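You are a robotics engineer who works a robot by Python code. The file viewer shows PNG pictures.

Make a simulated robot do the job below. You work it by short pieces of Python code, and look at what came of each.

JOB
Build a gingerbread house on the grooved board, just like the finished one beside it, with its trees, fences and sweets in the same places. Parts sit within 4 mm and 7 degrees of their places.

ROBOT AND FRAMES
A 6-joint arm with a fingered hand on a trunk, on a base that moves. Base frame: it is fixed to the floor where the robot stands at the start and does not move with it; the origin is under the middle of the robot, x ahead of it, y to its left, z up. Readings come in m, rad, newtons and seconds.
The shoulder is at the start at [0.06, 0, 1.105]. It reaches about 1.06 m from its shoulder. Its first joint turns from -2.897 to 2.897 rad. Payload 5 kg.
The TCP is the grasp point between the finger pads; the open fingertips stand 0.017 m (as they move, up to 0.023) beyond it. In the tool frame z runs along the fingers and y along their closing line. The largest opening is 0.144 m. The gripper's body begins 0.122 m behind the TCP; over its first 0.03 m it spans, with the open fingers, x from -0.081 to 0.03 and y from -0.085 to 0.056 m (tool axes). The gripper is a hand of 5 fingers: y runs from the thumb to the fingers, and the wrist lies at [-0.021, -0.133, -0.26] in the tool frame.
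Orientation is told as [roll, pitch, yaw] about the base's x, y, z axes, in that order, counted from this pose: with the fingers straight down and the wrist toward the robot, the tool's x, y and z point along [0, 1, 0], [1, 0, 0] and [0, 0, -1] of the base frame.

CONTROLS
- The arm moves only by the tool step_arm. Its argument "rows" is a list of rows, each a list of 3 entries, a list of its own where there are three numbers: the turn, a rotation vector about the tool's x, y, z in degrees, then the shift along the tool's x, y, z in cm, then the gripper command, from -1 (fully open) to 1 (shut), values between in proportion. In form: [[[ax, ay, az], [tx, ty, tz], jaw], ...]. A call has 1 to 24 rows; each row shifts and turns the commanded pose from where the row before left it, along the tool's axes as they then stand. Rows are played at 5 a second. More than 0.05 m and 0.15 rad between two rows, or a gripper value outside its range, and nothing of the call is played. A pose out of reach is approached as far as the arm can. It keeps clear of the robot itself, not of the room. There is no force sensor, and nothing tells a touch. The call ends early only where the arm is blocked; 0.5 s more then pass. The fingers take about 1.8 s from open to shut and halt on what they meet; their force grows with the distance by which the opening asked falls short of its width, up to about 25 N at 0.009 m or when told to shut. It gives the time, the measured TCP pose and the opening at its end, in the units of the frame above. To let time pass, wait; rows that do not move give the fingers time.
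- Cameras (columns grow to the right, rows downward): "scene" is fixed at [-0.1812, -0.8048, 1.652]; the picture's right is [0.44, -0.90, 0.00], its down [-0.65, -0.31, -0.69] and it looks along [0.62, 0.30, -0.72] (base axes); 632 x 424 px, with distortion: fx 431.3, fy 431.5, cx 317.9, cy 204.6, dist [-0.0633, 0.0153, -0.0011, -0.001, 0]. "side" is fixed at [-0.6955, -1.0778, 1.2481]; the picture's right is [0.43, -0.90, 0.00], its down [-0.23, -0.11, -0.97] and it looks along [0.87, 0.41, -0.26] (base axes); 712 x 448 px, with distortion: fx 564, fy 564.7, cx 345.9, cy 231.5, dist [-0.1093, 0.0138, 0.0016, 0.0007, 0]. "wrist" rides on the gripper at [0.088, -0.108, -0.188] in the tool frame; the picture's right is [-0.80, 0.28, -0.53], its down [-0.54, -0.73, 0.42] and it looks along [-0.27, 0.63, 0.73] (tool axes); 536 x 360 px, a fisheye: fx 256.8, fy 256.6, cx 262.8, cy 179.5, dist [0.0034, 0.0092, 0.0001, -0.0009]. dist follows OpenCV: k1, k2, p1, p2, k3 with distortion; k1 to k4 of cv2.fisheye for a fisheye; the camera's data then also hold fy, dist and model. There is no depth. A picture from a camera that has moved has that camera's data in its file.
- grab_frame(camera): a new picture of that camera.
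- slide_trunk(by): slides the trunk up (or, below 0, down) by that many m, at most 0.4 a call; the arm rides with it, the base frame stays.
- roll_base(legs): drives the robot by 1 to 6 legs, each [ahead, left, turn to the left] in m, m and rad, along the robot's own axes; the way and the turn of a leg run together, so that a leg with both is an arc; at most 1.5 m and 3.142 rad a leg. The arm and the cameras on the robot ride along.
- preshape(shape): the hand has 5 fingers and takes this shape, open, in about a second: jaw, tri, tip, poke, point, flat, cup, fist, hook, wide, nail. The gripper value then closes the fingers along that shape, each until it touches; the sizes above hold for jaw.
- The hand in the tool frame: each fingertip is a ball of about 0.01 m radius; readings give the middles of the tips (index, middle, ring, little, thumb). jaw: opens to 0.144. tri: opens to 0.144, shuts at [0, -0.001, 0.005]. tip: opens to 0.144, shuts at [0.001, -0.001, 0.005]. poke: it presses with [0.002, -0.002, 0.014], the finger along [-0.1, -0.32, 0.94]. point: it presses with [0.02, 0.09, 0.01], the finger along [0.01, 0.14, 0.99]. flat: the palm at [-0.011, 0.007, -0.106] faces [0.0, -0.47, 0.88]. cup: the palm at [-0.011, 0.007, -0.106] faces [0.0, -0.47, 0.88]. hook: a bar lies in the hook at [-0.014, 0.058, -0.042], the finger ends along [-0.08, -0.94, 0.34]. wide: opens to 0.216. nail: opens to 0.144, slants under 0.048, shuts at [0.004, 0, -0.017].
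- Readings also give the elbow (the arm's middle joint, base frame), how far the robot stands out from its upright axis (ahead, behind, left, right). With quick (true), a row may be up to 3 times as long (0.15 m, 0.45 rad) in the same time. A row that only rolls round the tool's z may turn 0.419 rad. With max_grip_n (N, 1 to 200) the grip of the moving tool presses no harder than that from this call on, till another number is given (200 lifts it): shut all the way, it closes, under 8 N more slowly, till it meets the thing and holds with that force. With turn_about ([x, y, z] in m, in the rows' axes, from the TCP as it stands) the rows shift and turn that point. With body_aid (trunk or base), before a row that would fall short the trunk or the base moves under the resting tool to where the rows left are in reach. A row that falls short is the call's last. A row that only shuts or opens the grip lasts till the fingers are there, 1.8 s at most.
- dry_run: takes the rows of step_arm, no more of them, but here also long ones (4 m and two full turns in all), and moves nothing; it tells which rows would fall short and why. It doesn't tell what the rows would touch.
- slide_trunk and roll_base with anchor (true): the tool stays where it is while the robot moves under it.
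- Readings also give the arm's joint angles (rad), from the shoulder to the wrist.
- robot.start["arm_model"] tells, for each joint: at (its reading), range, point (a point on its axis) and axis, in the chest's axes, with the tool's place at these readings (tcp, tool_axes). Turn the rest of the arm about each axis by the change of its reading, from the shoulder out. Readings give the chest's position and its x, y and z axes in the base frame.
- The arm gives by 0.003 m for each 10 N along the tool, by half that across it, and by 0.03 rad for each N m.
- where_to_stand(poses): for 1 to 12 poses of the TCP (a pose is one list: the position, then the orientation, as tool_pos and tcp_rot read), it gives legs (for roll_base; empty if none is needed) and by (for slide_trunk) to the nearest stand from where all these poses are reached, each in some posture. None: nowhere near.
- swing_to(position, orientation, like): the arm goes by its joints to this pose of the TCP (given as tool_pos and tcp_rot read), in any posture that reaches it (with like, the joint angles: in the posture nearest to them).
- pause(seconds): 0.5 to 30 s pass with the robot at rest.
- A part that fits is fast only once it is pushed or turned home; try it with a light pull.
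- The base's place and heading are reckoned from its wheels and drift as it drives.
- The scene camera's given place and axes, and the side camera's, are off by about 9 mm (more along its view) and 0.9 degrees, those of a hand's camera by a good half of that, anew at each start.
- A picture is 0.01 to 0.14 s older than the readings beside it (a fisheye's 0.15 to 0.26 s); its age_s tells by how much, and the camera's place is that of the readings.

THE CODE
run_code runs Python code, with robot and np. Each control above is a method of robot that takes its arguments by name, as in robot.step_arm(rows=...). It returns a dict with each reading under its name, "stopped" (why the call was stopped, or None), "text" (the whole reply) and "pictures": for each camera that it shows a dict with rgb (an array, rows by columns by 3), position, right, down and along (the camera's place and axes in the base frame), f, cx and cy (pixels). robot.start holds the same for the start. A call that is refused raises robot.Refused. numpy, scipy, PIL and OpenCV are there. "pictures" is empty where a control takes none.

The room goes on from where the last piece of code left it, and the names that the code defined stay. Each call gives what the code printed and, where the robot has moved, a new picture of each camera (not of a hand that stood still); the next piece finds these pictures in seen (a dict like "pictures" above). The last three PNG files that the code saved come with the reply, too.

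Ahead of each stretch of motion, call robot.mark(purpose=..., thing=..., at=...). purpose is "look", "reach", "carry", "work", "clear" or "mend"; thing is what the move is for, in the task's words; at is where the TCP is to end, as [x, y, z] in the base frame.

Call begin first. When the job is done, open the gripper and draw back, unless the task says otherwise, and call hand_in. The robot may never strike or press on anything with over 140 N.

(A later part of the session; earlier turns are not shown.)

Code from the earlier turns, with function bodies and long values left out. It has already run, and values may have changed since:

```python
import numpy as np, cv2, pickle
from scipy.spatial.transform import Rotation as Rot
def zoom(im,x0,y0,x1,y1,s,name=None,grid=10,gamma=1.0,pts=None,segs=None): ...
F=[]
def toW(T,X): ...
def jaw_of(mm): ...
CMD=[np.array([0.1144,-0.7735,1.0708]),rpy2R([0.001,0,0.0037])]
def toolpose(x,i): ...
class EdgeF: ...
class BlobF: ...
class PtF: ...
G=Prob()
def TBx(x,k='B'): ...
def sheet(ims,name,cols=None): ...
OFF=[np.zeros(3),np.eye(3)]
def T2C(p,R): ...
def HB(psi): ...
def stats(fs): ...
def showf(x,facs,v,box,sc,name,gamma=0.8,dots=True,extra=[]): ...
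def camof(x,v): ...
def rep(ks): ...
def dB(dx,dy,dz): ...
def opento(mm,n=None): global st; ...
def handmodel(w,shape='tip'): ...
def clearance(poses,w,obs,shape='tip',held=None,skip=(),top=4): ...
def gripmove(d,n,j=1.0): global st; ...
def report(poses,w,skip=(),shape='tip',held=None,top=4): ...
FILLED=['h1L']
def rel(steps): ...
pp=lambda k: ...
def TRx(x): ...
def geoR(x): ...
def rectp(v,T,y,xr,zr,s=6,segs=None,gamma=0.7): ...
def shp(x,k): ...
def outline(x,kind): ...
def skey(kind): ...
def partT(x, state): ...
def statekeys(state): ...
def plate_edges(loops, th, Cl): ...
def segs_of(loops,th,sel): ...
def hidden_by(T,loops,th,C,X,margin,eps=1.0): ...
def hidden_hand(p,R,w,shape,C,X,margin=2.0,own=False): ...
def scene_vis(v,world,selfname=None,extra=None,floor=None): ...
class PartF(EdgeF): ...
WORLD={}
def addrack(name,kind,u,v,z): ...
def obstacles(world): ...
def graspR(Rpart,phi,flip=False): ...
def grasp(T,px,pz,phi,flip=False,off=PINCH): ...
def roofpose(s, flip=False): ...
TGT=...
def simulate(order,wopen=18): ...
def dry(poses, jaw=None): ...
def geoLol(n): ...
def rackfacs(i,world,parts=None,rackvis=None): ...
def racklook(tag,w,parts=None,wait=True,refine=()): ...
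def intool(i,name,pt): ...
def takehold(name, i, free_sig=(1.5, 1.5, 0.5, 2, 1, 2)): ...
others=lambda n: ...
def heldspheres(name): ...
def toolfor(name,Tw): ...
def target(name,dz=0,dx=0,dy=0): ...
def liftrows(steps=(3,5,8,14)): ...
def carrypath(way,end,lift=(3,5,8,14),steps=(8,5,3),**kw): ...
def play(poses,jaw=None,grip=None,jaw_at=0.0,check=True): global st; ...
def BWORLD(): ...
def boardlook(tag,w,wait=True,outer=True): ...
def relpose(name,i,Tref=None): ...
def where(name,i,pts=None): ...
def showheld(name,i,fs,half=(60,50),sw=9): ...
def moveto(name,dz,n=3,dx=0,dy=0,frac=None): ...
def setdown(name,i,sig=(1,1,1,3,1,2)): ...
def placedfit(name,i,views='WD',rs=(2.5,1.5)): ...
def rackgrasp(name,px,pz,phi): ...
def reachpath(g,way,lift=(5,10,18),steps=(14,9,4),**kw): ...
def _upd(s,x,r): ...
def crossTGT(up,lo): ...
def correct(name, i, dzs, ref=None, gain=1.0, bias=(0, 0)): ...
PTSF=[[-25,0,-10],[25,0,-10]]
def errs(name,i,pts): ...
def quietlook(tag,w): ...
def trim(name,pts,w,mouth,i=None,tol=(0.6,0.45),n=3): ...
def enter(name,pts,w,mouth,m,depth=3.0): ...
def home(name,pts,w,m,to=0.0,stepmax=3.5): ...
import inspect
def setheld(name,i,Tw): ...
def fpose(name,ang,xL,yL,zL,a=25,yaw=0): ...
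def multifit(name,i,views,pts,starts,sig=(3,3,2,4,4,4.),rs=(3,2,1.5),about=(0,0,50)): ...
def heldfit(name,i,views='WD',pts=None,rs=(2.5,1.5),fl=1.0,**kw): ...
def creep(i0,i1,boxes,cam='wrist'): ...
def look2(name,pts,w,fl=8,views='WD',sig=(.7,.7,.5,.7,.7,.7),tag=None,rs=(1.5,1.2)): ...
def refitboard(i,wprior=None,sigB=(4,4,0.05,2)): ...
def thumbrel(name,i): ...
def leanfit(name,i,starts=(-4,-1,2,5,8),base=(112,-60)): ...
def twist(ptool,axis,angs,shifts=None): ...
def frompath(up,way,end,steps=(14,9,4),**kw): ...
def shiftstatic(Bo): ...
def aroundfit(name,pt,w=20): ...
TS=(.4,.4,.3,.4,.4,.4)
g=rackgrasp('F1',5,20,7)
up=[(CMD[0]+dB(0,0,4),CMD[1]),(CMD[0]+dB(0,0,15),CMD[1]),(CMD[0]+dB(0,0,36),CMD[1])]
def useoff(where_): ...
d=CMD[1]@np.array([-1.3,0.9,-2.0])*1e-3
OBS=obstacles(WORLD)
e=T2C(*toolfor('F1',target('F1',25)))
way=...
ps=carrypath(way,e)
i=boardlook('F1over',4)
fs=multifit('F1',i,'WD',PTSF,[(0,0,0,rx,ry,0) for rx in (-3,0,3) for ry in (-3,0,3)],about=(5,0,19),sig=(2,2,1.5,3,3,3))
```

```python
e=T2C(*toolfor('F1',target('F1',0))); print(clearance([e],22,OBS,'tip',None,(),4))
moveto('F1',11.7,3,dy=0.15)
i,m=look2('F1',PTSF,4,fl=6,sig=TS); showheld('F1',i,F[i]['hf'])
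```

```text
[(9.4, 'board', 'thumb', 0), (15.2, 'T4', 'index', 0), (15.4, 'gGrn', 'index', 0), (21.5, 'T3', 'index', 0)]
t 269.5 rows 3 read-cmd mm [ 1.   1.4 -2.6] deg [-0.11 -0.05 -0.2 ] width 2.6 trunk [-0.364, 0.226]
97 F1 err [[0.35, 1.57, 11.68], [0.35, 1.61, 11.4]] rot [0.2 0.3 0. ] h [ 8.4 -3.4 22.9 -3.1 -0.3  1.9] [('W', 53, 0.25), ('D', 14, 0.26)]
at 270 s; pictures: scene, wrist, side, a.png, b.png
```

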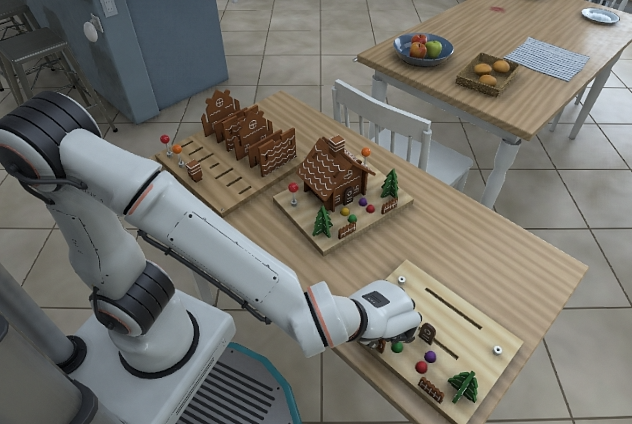

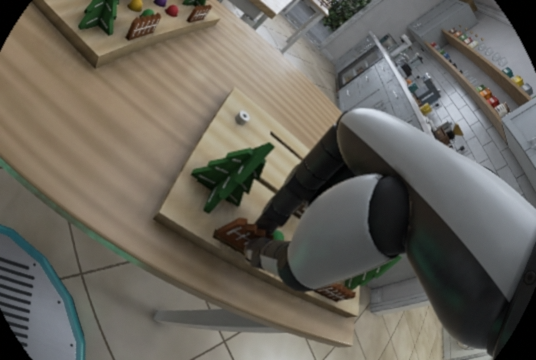

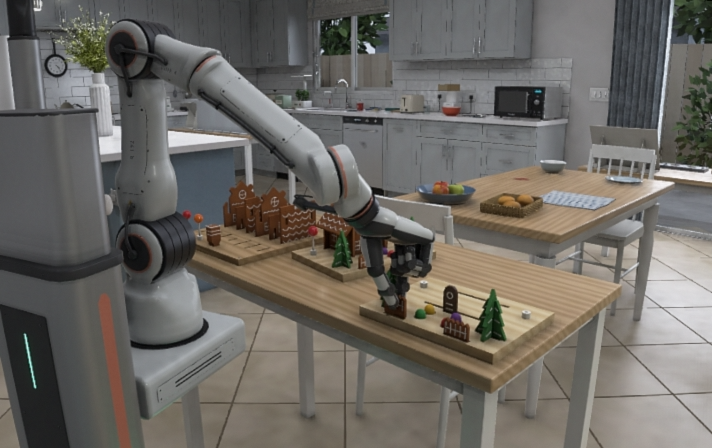

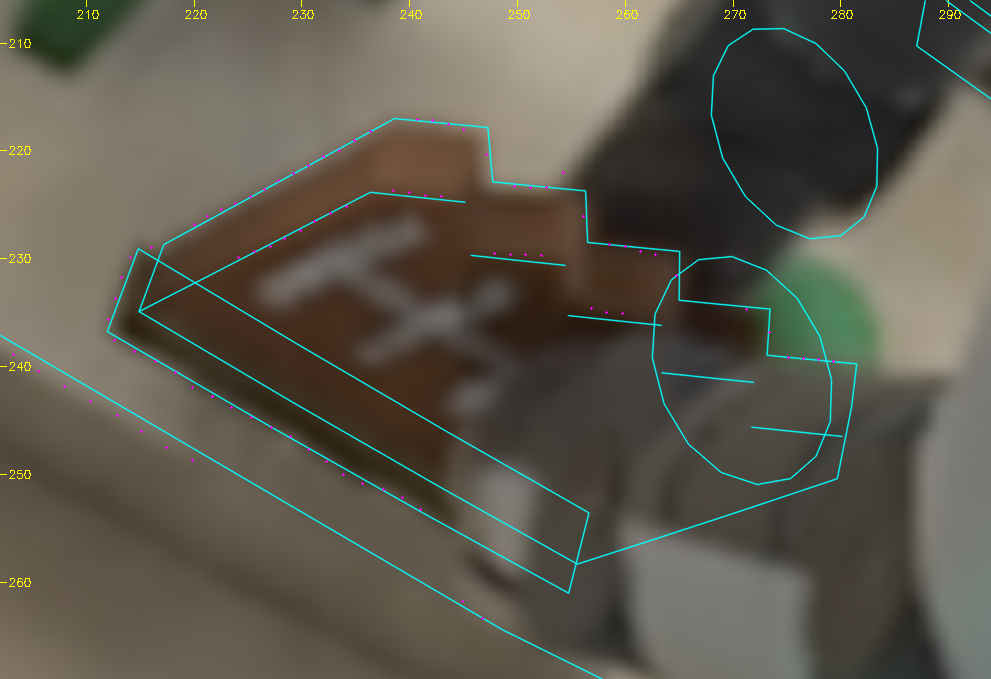

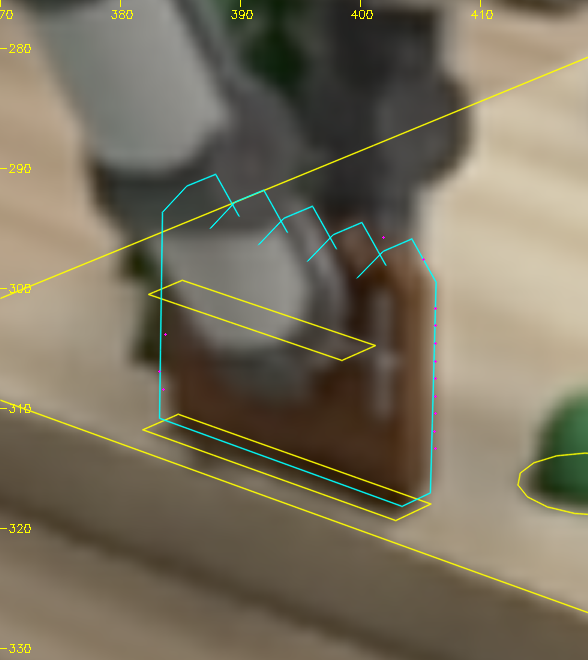

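```python
def enter2(name,pts,w,m,aim=(0.1,0.12),mouth=10.0,depth=3.2,gain=0.8,fl=3,views='WD'):
    d=gain*(np.array(aim)-m[:2]); z0=mouth-m[2]
    rel([(d[0],d[1],z) for z in (min(z0*0.8,-0.9),z0-depth*0.5,z0-depth)])
    return look2(name,pts,w,fl=fl,sig=(1,1,.4,1.5,1.5,1),views=views)
rel([(-0.2,-1.35,-0.4)])
i,m=look2('F1',PTSF,4,fl=6,sig=TS)
if abs(m[0]-0.1)<0.7 and abs(m[1]-0.12)<0.6:
    i,m=enter2('F1',PTSF,4,m)
showheld('F1',i,F[i]['hf'])
```

```text
t 270.5 rows 1 read-cmd mm [ 2.7  1.8 -0.7] deg [-0.21 -0.01 -0.21] width 2.6 trunk [-0.364, 0.226]
98 F1 err [[0.04, 0.44, 12.0], [0.04, 0.46, 11.76]] rot [0.2 0.3 0. ] h [ 8.4 -3.4 22.9 -3.  -0.3  1.9] [('W', 54, 0.24), ('D', 14, 0.32)]
t 271.9 rows 3 read-cmd mm [ 0.8  3.  -1.5] deg [-0.19  0.04 -0.21] width 2.6 trunk [-0.364, 0.226]
99 F1 err [[0.13, -0.75, 6.25], [0.13, -0.86, 6.12]] rot [ 0.3  0.1 -0.1] h [ 8.4 -3.4 23.  -2.8 -0.5  1.7] [('W', 50, 0.19), ('D', 14, 0.24)]
at 272 s; pictures: scene, wrist, side, a.png, b.png
```

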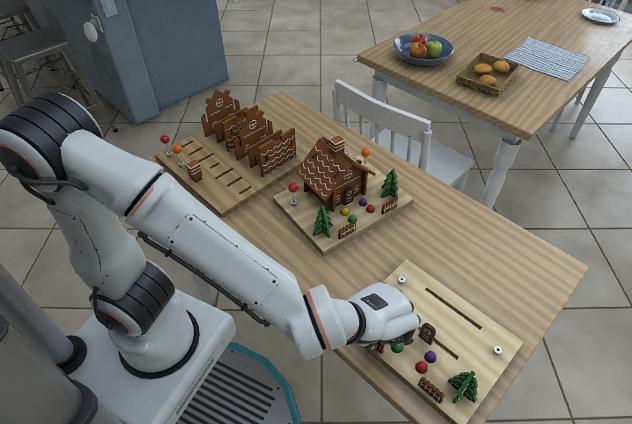

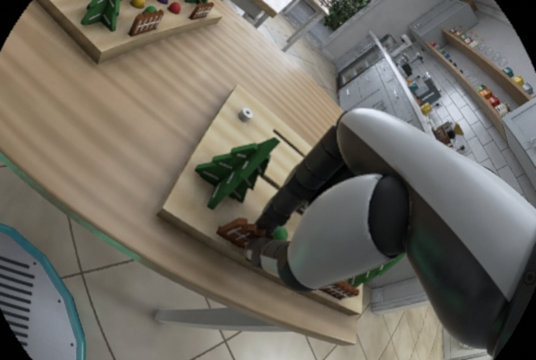

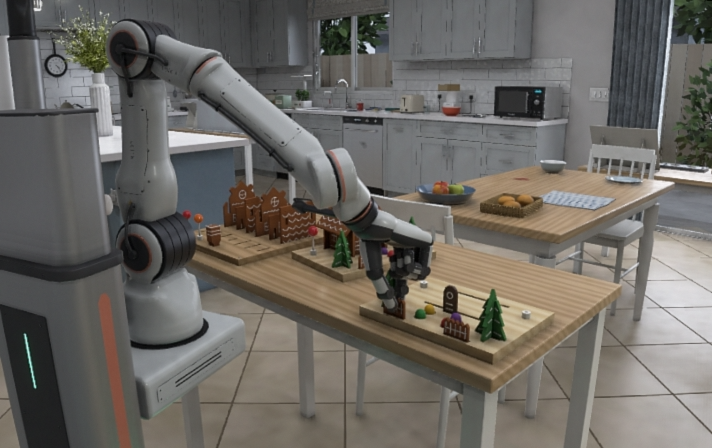

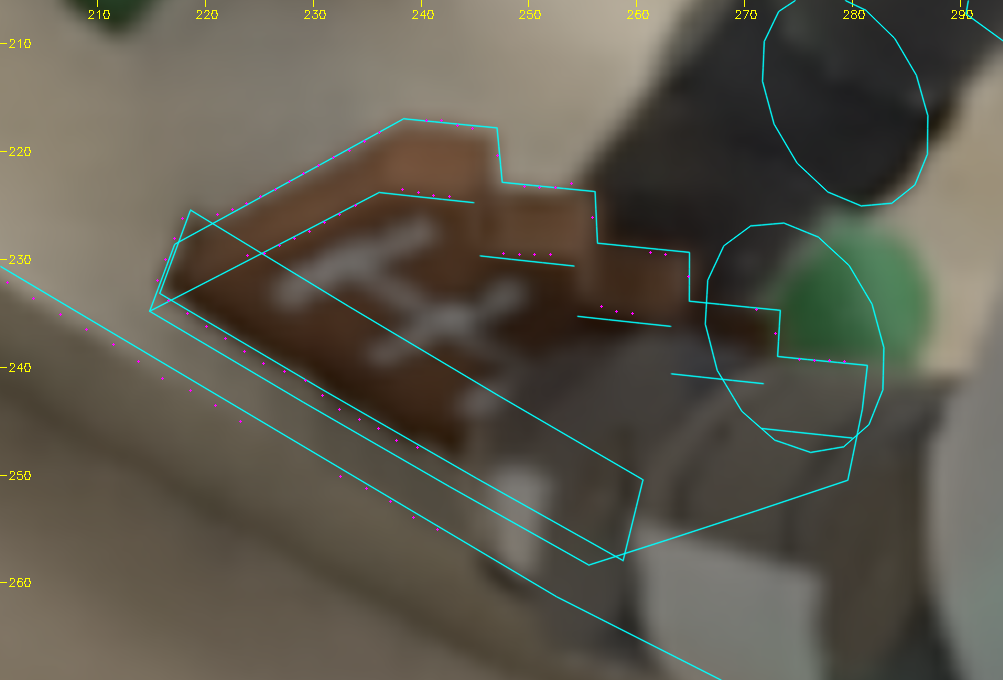

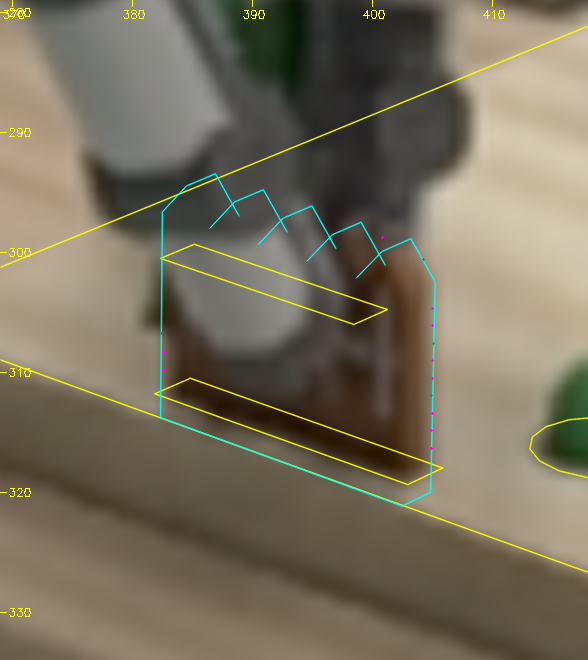

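```python
rel([(0,0.55,-2.2),(0,0.55,-4.4),(0,0.55,-5.9)])
i,m=look2('F1',PTSF,4,fl=3,sig=(1,1,.4,1.5,1.5,1))
if m[2]<2:
    setdown('F1',i); FILLED.append('fL')
    robot.mark(purpose='clear',thing='left fence',at=list(CMD[0]))
    opento(20)
    i=quietlook('F1rel',20); fs=placedfit('F1',i); showheld('F1',i,fs); print(G.x['w%d'%i])
```

```text
t 273.5 rows 3 read-cmd mm [ 0.8  2.3 -0.7] deg [-0.19  0.04 -0.21] width 2.6 trunk [-0.364, 0.226]
100 F1 err [[0.15, -0.07, 0.95], [0.15, -0.27, 0.93]] rot [-0.1  0.  -0.2] h [ 8.2 -3.4 23.1 -3.3 -0.6  1.6] [('W', 46, 0.22), ('D', 10, 0.27)]
t 275.5 width 20.5 None
b_F1 [ -69.5  -104.12    0.75   -0.3    -0.24   -0.75] [0.38 0.48 0.56 1.14 0.76 0.82]
[(('W', 101), 'F1', 54, 0.25), (('D', 101), 'F1', 10, 0.21)]
F1 origin vs target [ 0.5  -0.12  0.75] rot deg [-0.3  -0.24 -0.75]
[ 1.2662 -1.2202 -0.5283  0.1427 -0.0193  0.0558]
at 276 s; pictures: scene, wrist, side, a.png, b.png
```

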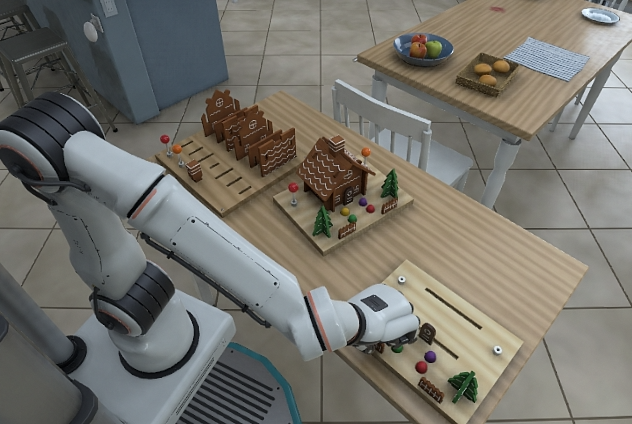

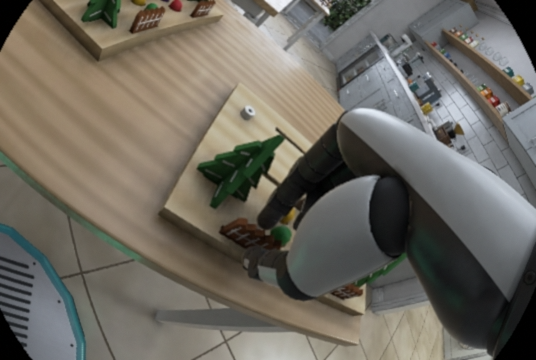

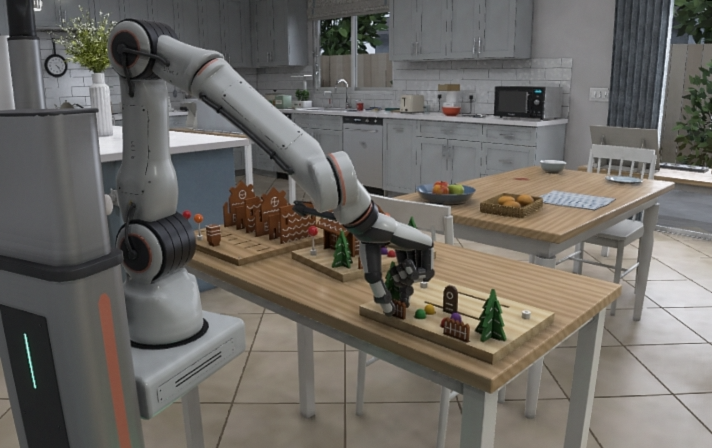

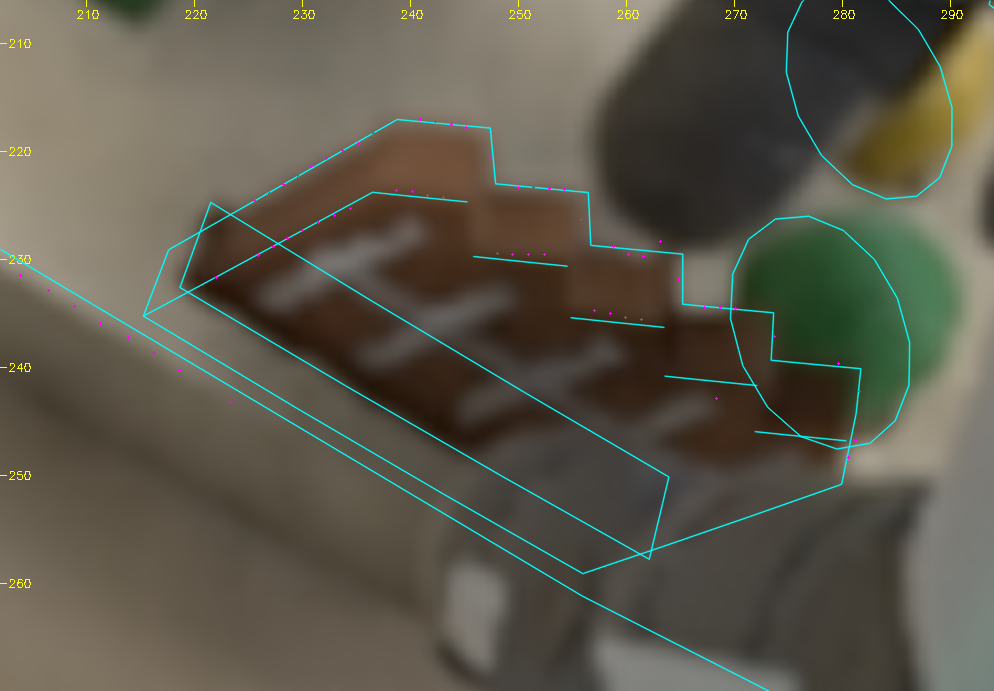

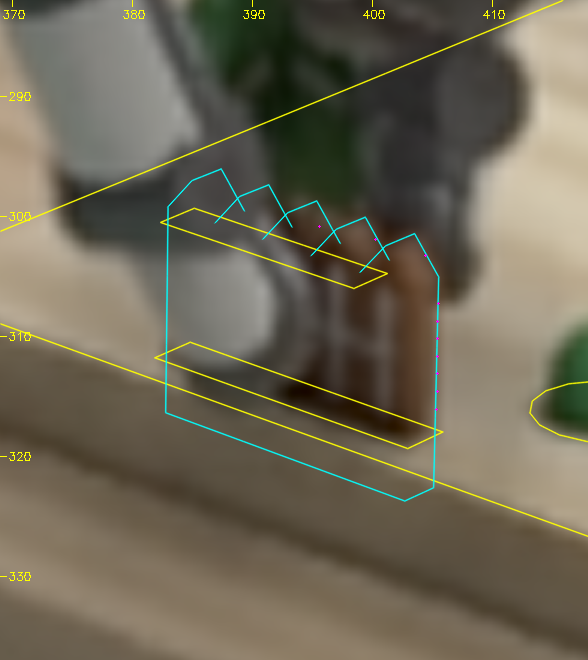

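```python
ims=[]
for k,box in ((94,(185,130,265,200)),(94,(150,190,230,260)),(85,(190,110,270,180)),(77,(165,160,245,230))):
    ims.append(zoom(F[k]['wrist'],*box,8,gamma=0.8))
sheet(ims,'a.png',2)
ims=[]
for k,box in ((84,(121,175,151,205)),(93,(161,104,191,134)),(66,(247,164,277,194)),(101,(233,98,263,128))):
    ims.append(zoom(F[k]['wrist'],*box,16,gamma=1.2,grid=5))
sheet(ims,'b.png',2)
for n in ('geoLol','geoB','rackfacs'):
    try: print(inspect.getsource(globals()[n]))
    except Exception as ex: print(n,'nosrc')
h=handmodel(20,'tri'); print(type(h), [ (type(a), getattr(a,'shape',None)) for a in h] if isinstance(h,(tuple,list)) and len(h)<8 else len(h))
```

```text
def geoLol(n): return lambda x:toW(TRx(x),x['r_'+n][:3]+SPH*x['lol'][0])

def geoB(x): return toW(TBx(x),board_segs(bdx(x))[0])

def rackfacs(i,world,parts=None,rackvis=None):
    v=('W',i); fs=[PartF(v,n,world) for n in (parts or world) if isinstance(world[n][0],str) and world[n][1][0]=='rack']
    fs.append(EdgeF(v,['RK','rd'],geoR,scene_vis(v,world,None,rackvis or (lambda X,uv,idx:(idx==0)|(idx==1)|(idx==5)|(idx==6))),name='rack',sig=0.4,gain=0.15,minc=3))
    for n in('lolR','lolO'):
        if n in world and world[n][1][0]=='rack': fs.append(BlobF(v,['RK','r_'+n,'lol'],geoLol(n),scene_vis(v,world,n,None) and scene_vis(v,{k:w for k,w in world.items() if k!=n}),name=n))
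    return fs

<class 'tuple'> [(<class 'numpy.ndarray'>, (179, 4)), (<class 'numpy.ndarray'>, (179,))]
at 276 s; pictures: a.png, b.png
```

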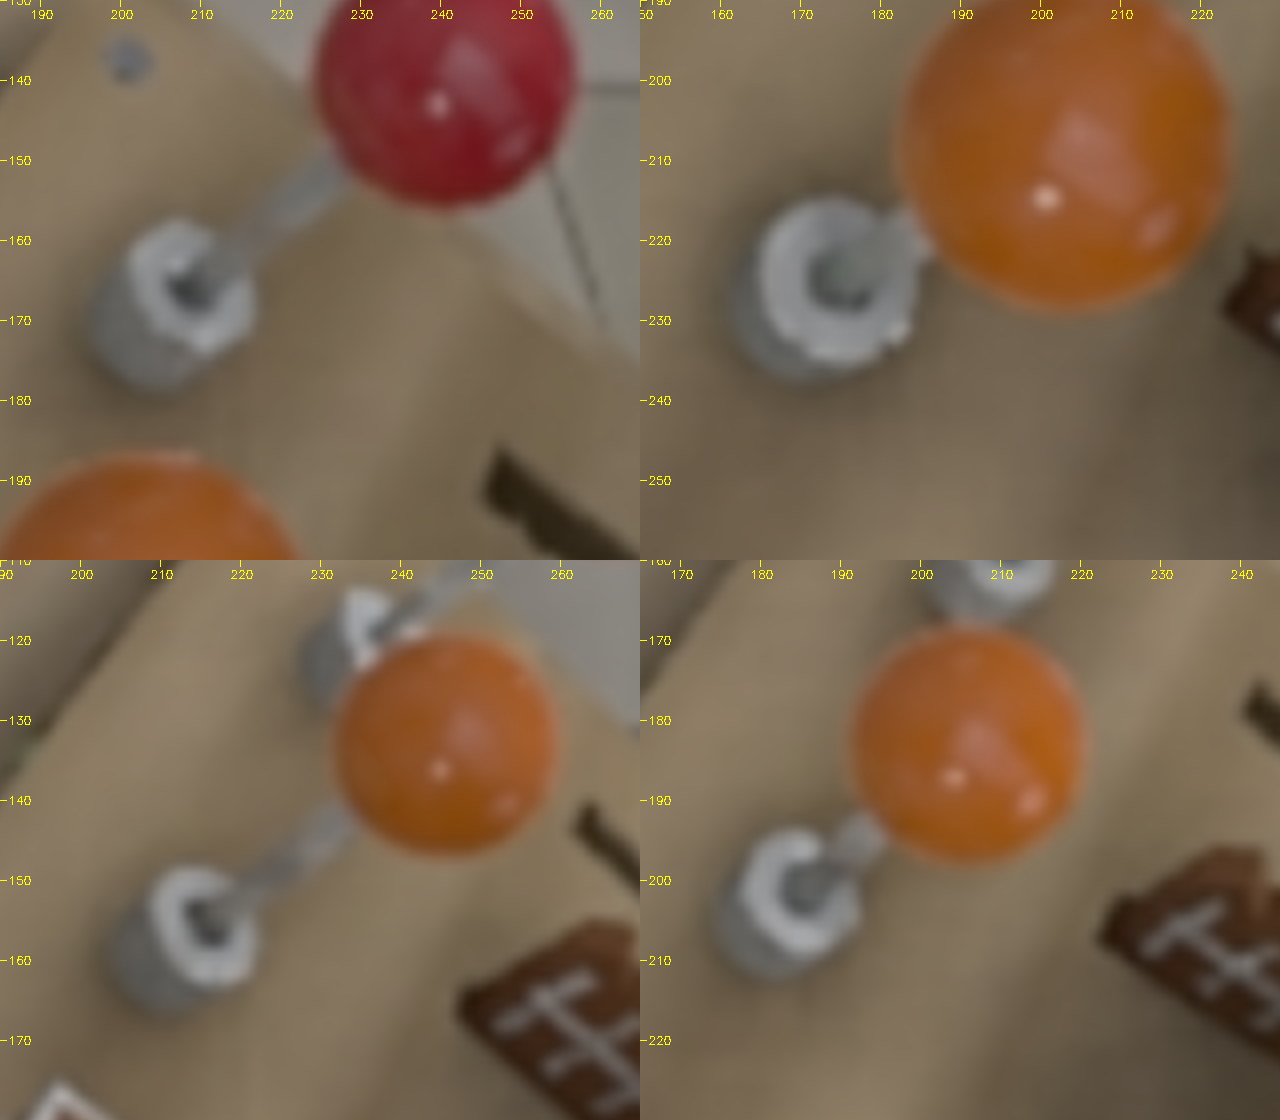

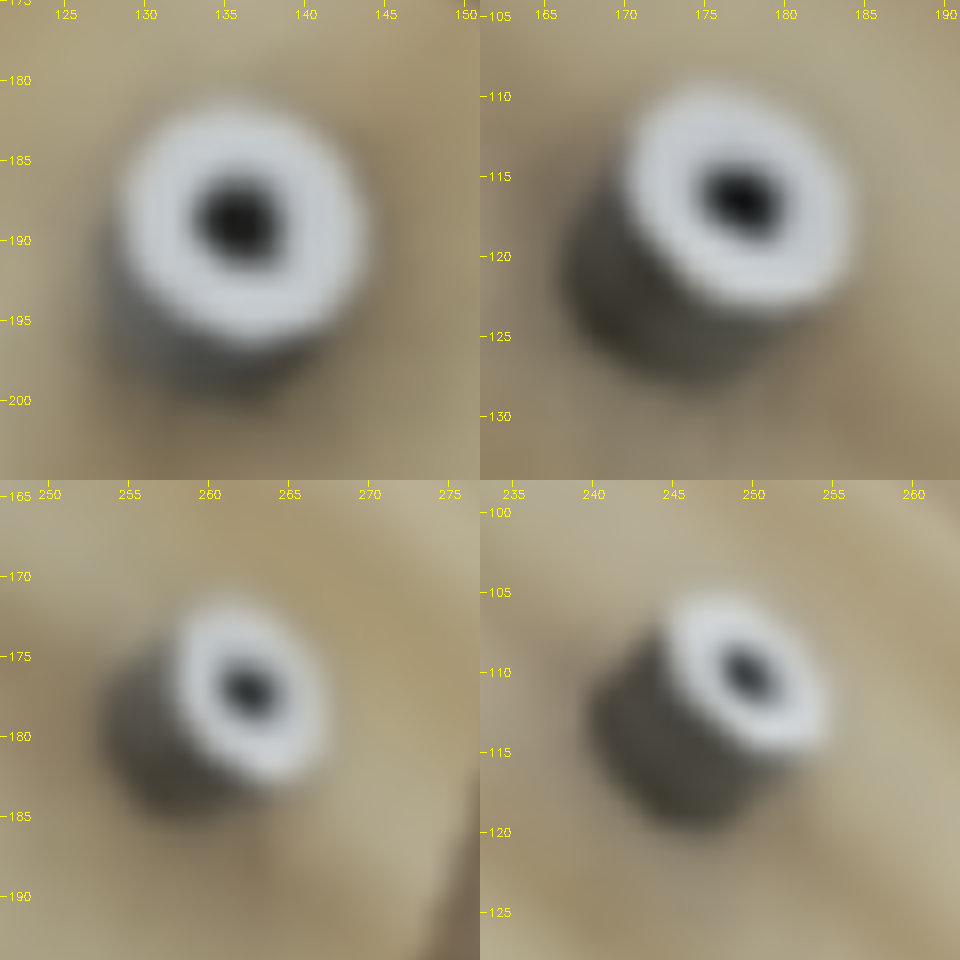

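```python
for n in ('lolR','lolO'):
    G.pr['r_'+n]=(G.x['r_'+n].copy(),np.array([1,1,1,.01,.01,.01]))
fs=[f for k in (64,77,85,94) for f in F[k]['facs'] if f.name in('lolR','lolO')]
G.solve(fs,free=['r_lolR','r_lolO'],rs=(1.5,)); rep(['r_lolR','r_lolO'])
OBS=obstacles(WORLD); useoff('R')
PS=np.array([1.0,-1.0,4.2])
def lolgrasp(n):
    c=toW(TRx(G.x),G.x['r_'+n][:3]); R=graspR(TRx(G.x)[1],0,False); return c-R@PS*1e-3,R
g=lolgrasp('lolR')
for s in (-1,1):
    c=toW(TBx(G.x),[120*s,55,66]); R=HB(0); print(s,np.round(c,3),clearance([(c-R@PS*1e-3,R)],38,OBS,'tip',None,(),3))
up=[(CMD[0]+dB(0,0,4),CMD[1]),(CMD[0]+dB(0,0,15),CMD[1]),(CMD[0]+dB(1,-1,36),CMD[1])]
way=[(CMD[0]+dB(4,-4,125),CMD[1]),(np.array([0.42,-0.61,1.005]),HB(26)),(np.array([0.50,-0.41,1.04]),HB(55)),(np.array([0.53,-0.17,1.0]),HB(85)),(g[0]+[0,-0.008,0.075],g[1])]
ps=frompath(up,way,T2C(*g)); report(ps[:8],20,top=4); report(ps,38,skip=('F1','T3','T4','gGrn'),top=6); dry(ps)
```

```text
r_lolR [ 29.8  299.91  61.49   0.     0.     0.  ] [0.08 0.21 0.24 0.01 0.01 0.01]
r_lolO [ 30.01 234.61  61.74   0.     0.     0.  ] [0.07 0.11 0.19 0.01 0.01 0.01]
-1 [ 0.404 -0.731  0.887] [(46.0, 'sock-1', 'thumb', 0), (54.1, 'board', 'thumb', 0), (55.8, 'T3', 'thumb', 0)]
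1 [ 0.327 -0.958  0.887] [(45.8, 'sock1', 'thumb', 0), (54.1, 'board', 'thumb', 0), (55.8, 'T2', 'thumb', 0)]
8 rows err 0.0 smin 0.093 step 0.11 q [ 1.24 -0.21  0.    2.03  0.34  1.24 -1.75] [(5.5, 'F1', 'thumb', 0), (10.9, 'board', 'thumb', 0), (15.6, 'T4', 'index', 0), (16.4, 'gGrn', 'index', 0)]
29 rows err 0.0 smin 0.093 step 0.11 q [-0.43  0.18  0.    1.86  0.46  0.87 -1.46] [(6.4, 'lolO', 'thumb', 86), (9.2, 'lolR', 'index', 81), (13.0, 'board', 'index', 0), (22.5, 'gYel', 'index', 0), (27.8, 'table', 'thumb', 0), (52.2, 'rack', 'thumb', 86)]
every row is in reach
at 276 s; pictures: scene, wrist, side
```

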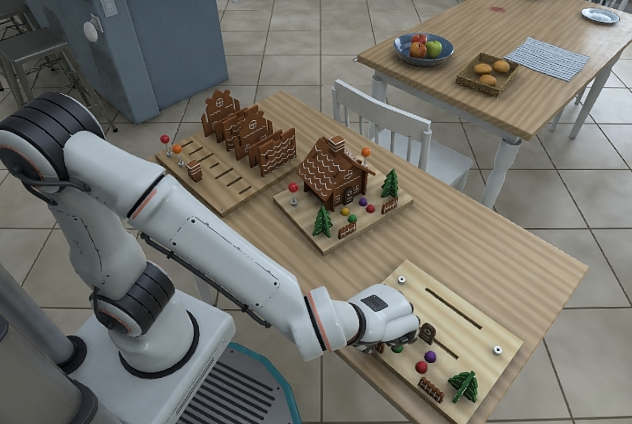

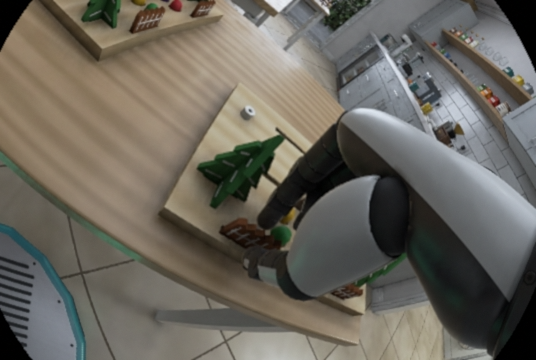

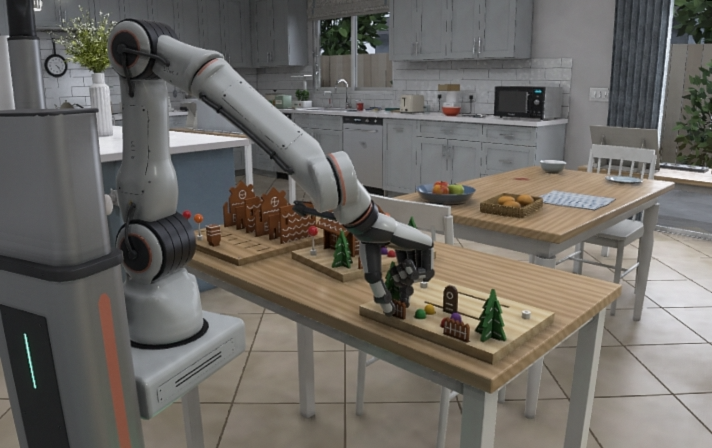

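```python
def sphclear(pose,w,c,r=12.6):
    S,lab=handmodel(w,'tip'); P=pose[0]+S[:,:3]@pose[1].T*1e-3; d=np.linalg.norm(P-c,axis=1)*1e3-S[:,3]-r; k=np.argmin(d); return round(d[k],1),lab[k]
cR=toW(TRx(G.x),G.x['r_lolR'][:3]); cO=toW(TRx(G.x),G.x['r_lolO'][:3])
for n,c in (('lolR',cO),('lolO',cR)):
    g=lolgrasp(n); print(n,sphclear(g,37,c),clearance([g],37,OBS,'tip',None,('lolR','lolO'),2))
```

```text
lolR (np.float64(8.2), np.str_('thumb')) [(49.9, 'rack', 'thumb', 0), (67.7, 'table', 'thumb', 0)]
lolO (np.float64(8.4), np.str_('index')) [(18.7, 'chim', 'thumb', 0), (50.1, 'rack', 'thumb', 0)]
at 276 s; pictures: none, as the robot has not moved
```

```python
g=lolgrasp('lolO')
way[-2]=(np.array([0.52,-0.22,1.005]),HB(83)); way[-1]=(g[0]+[0,-0.006,0.075],g[1])
ps=frompath(up,way,T2C(*g)); report(ps,37,skip=('F1','T3','T4','gGrn'),top=4)
if dry(ps):
    robot.mark(purpose='reach',thing='orange lollipop',at=list(g[0]))
    play(ps,jaw=jaw_of(37),jaw_at=0.3)
    i=racklook('aroundlolO',37)
    p,R=toolpose(G.x,i); e=R.T@(cO-p)*1e3-PS; print(np.round(e,2)); stats(F[i]['facs'])
    showf(G.x,F[i]['facs'],('W',i),(130,130,380,330),4,'a.png',gamma=0.7)
```

```text
28 rows err 0.0 smin 0.093 step 0.11 q [-0.32  0.06  0.    2.    0.48  0.93 -1.6 ] [(8.7, 'lolO', 'index', 78), (9.9, 'lolR', 'index', 83), (12.9, 'board', 'index', 0), (18.1, 'chim', 'thumb', 83)]
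every row is in reach
t 283.4 rows 28 read-cmd mm [-0.5  2.2 -4. ] deg [-0.11  0.04 -0.01] width 35.6 trunk [-0.364, 0.226]
w102 [-0.53 -0.34 -0.17  0.14 -0.09  0.23] [0.15 0.15 0.3  0.09 0.09 0.04]
true-cmd [-0.37  1.79 -3.65] [ 0.05 -0.05  0.22]
[-1.67  0.27 -1.35]
[(('W', 102), 'R1', 182, 0.33), (('W', 102), 'W1', 76, 0.34), (('W', 102), 'G1', 2, 1.3), (('W', 102), 'rack', 108, 0.24), (('W', 102), 'lolR', 8, 0.11), (('W', 102), 'lolO', 24, 0.43)]
at 284 s; pictures: scene, wrist, side, a.png
```

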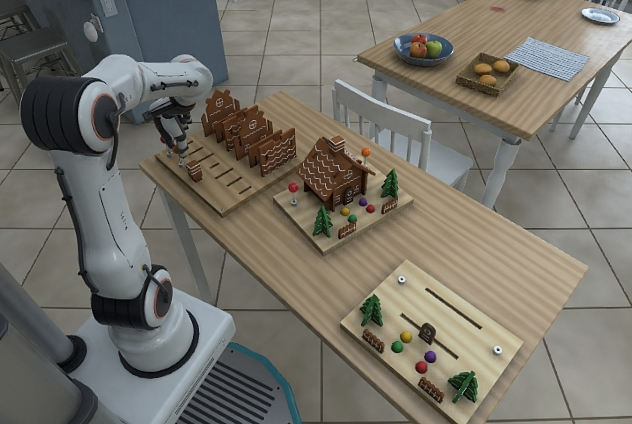

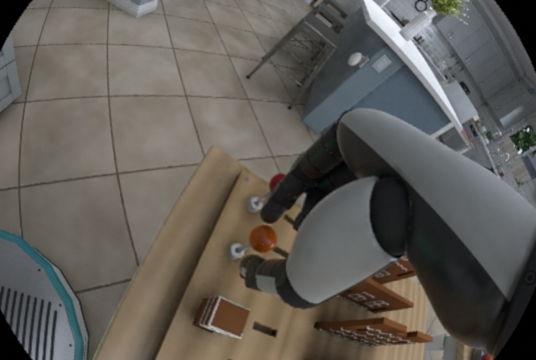

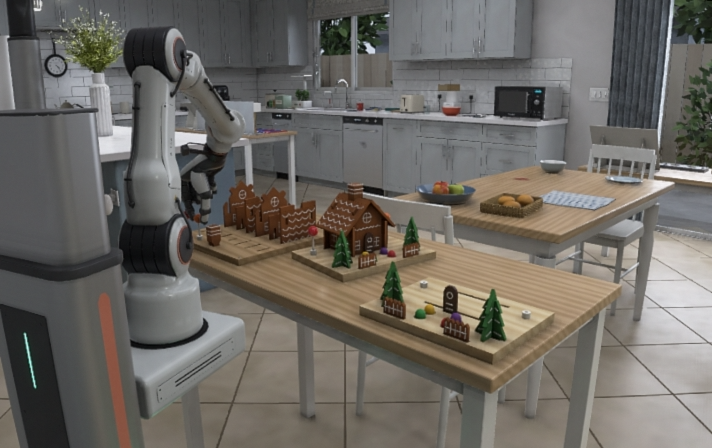

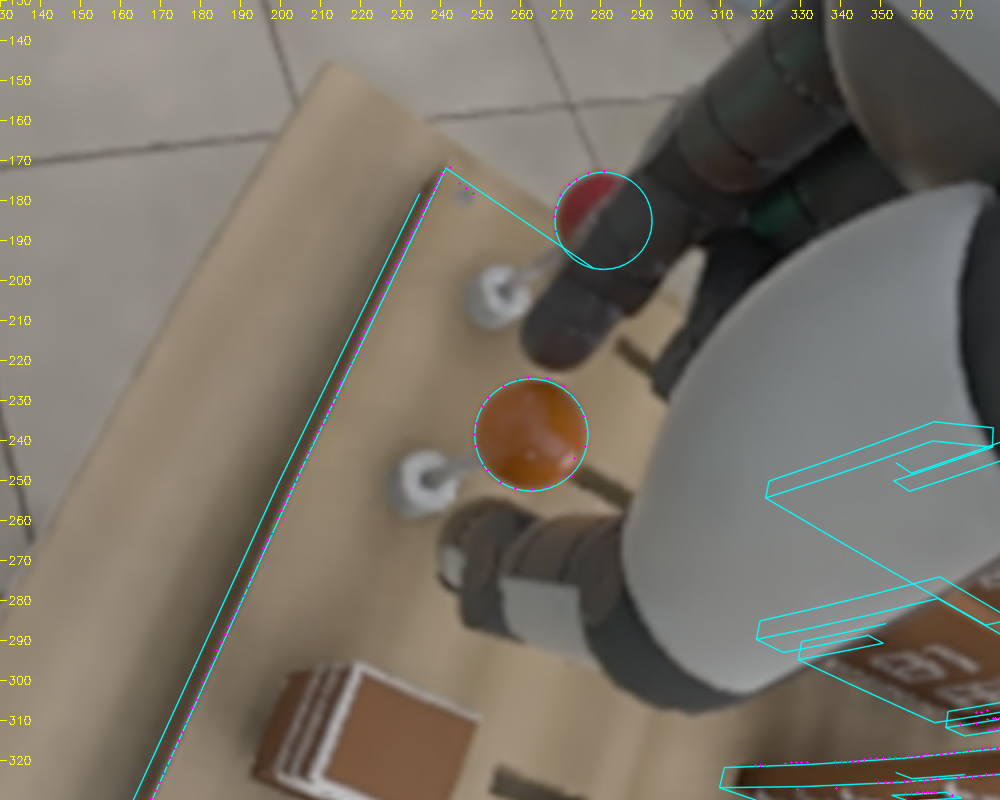

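```python
d=CMD[1]@np.array([-1.6,0.2,-1.0])*1e-3
gripmove(d,8)
i=racklook('griplolO',25)
p,R=toolpose(G.x,i); print(np.round(R.T@(cO-p)*1e3,2)); stats(F[i]['facs'])
showf(G.x,F[i]['facs'],('W',i),(215,200,305,280),11,'a.png',gamma=0.7)
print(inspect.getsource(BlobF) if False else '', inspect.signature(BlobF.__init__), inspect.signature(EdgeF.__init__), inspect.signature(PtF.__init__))
```

```text
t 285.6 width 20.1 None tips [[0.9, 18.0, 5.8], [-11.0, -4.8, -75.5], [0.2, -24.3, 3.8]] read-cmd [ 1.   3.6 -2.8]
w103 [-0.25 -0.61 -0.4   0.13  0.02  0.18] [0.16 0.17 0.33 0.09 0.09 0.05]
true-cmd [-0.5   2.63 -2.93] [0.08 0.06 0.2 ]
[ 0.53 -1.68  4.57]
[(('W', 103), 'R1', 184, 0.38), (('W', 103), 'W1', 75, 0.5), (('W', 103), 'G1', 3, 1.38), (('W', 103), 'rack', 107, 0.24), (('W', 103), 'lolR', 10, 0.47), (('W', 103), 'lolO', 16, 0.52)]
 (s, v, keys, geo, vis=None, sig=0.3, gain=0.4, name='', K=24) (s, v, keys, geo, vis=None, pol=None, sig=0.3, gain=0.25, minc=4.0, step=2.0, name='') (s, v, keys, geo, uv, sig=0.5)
at 286 s; pictures: scene, wrist, side, a.png
```

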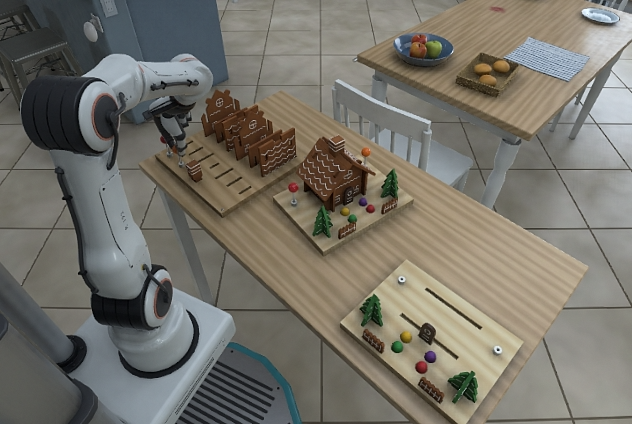

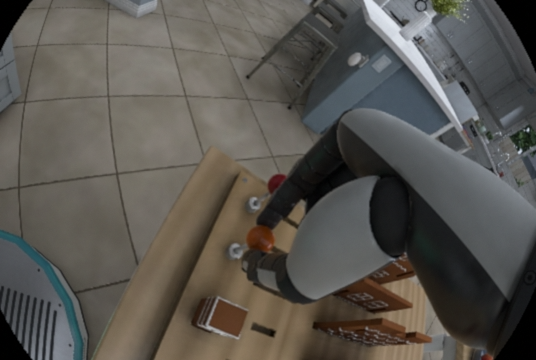

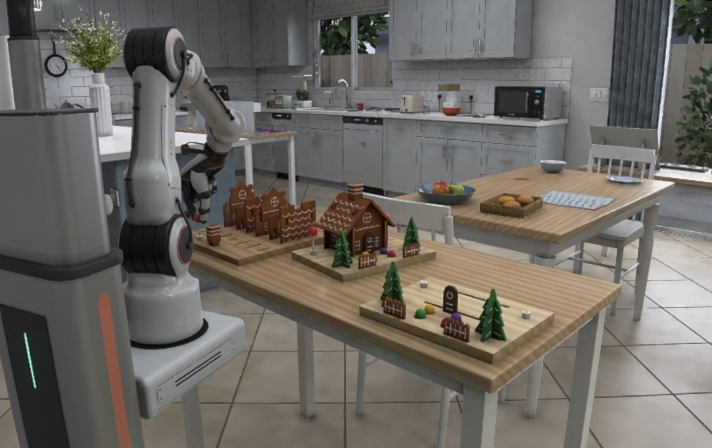

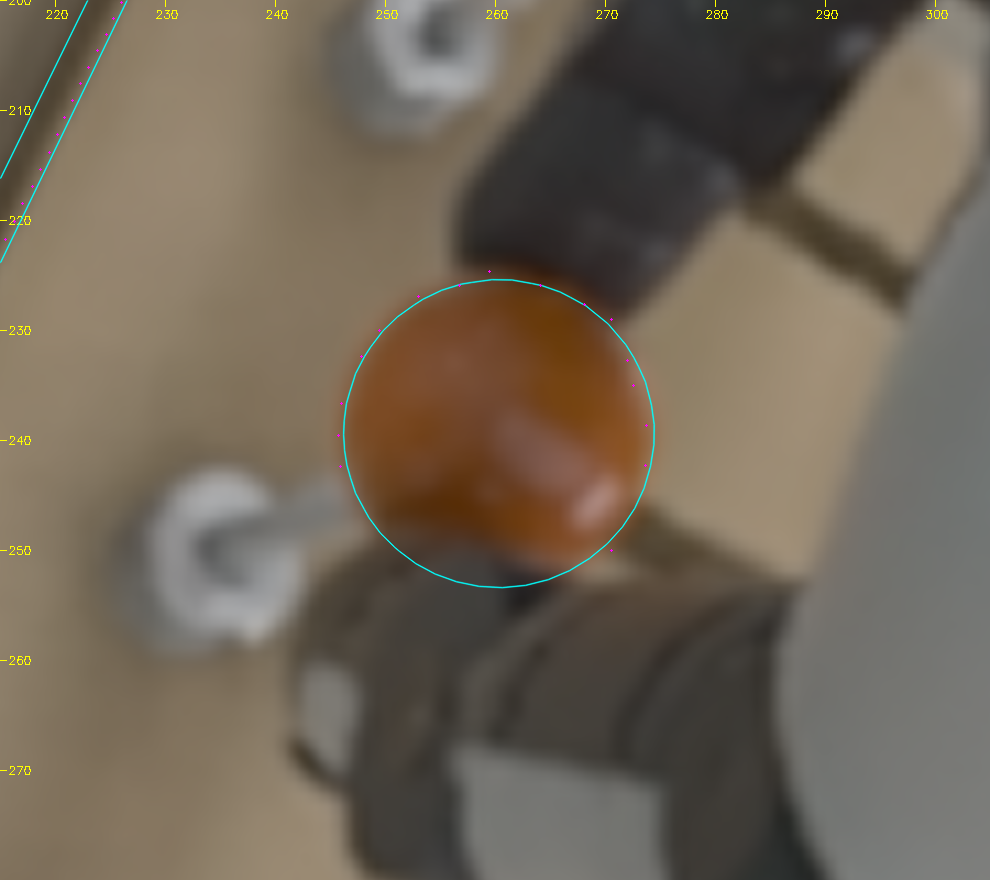

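```python
def holdlol(n,i):
    p,R=toolpose(G.x,i); c=toW(TRx(G.x),G.x['r_'+n][:3]); hk='h_'+n
    G.var(hk,np.r_[R.T@(c-p)*1e3,0,0,0],[1.5,1.5,1.0,3,3,.01]); WORLD[n]=(WORLD[n][0],('tool',hk,R.T@TRx(G.x)[1],i))
holdlol('lolO',i)
TGT['lolO']=(np.array([120,55,66.]),np.eye(3)); TGT['lolR']=(np.array([-120,55,66.]),np.eye(3))
OBS=obstacles(WORLD); useoff('B')
e=T2C(*toolfor('lolO',target('lolO',28)))
print(np.round(np.degrees(Rot.from_matrix(e[1]@HB(0).T).as_rotvec()),1))
way=[(CMD[0]+[0,-0.005,0.125],CMD[1]),(np.array([0.50,-0.25,1.05]),HB(75)),(np.array([0.50,-0.41,1.075]),HB(55)),(np.array([0.45,-0.66,1.04]),HB(27)),(e[0]+[0.02,0.045,0.05],HB(3)@(HB(0).T@e[1]))]
ps=carrypath(way,e); report(ps,25,held=heldspheres('lolO'),top=7); dry(ps); print(e[0])
```

```text
[ 0.1 -0.1  0.2]
36 rows err 0.0 smin 0.083 step 0.09 q [ 1.37  0.61  0.    1.17  0.27  1.29 -1.62] [(0.3, 'rack', 'held', 0), (15.4, 'lolR', 'index', 0), (16.1, 'sock1', 'held', 107), (18.1, 'table', 'held', 0), (24.4, 'chim', 'thumb', 0), (28.1, 'board', 'held', 107), (71.2, 'mhouse', 'held', 56)]
every row is in reach
[ 0.3282 -0.9612  0.9192]
at 286 s; pictures: scene, wrist, side
```

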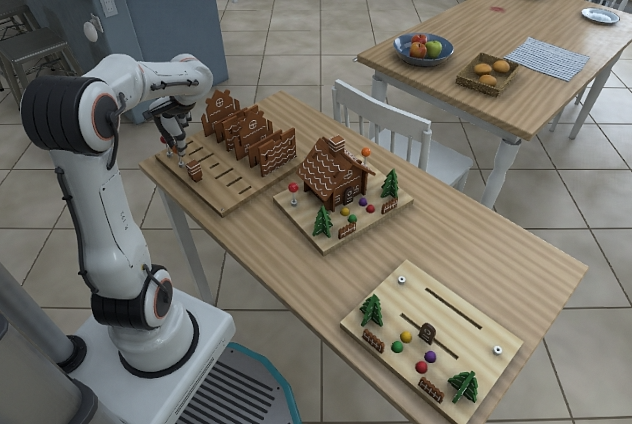

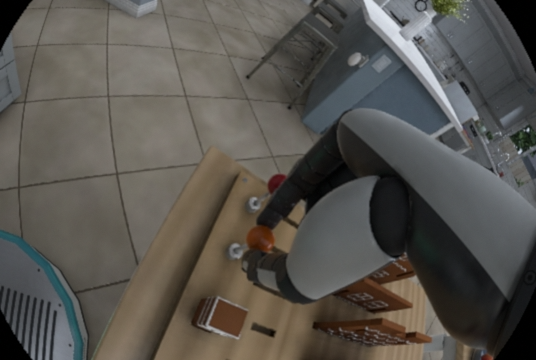

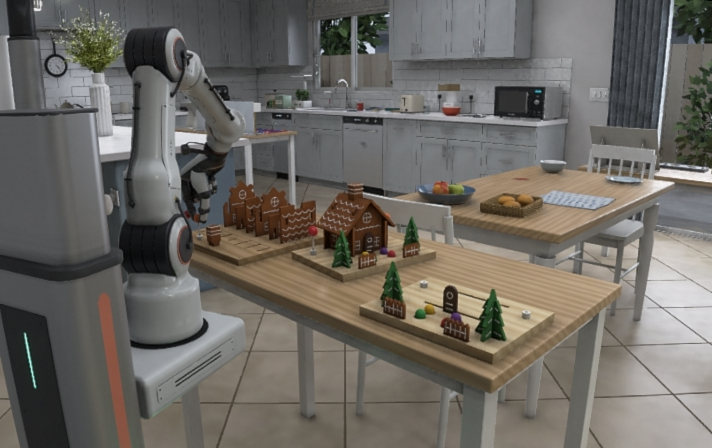

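```python
robot.mark(purpose='carry',thing='orange lollipop',at=list(toolfor('lolO',target('lolO',0))[0]))
play(ps)
i=boardlook('lolOover',25)
def lolview(n,i,L=66):
    T=relpose(n,i)[0]; s=1 if n=='lolO' else -1
    for c,nm,key in (('W','a.png','wrist'),('D','b.png','side')):
        cam=camof(G.x,(c,i)); q=cam.proj(toW(T,[[0,0,0],[0,0,-L]])); sk=cam.proj(toW(TBx(G.x),[[120*s,55,12],[120*s,55,0]]))
        al=np.r_[q,sk]; lo=al.min(0)-(20 if c=='W' else 12); hi=al.max(0)+(20 if c=='W' else 12); sc=min(1000/(hi-lo).max(),14)
        zoom(F[i][key],int(lo[0]),int(lo[1]),int(hi[0]),int(hi[1]),sc,nm,gamma=1.0,pts=np.r_[q,sk[:1]])
        print(c,np.round(q,1).tolist(),np.round(sk,1).tolist())
lolview('lolO',i)
```

```text
t 294.7 rows 36 read-cmd mm [-0.7  3.5  0.1] deg [0.14 0.13 0.1 ] width 17.6 trunk [-0.364, 0.226]
w104 [ 0.47 -1.05 -0.32  0.06  0.    0.02] [0.19 0.26 0.26 0.09 0.09 0.05]
[(('W', 104), 'board', 477, 0.16)]
true-cmd [ 0.6   2.16 -0.34] [-0.01  0.08  0.13]
W [[260.3, 239.4], [229.2, 253.6]] [[223.8, 256.6], [219.8, 258.3]]
D [[529.4, 270.2], [526.5, 303.7]] [[525.9, 311.5], [525.4, 317.4]]
at 295 s; pictures: scene, wrist, side, a.png, b.png
```

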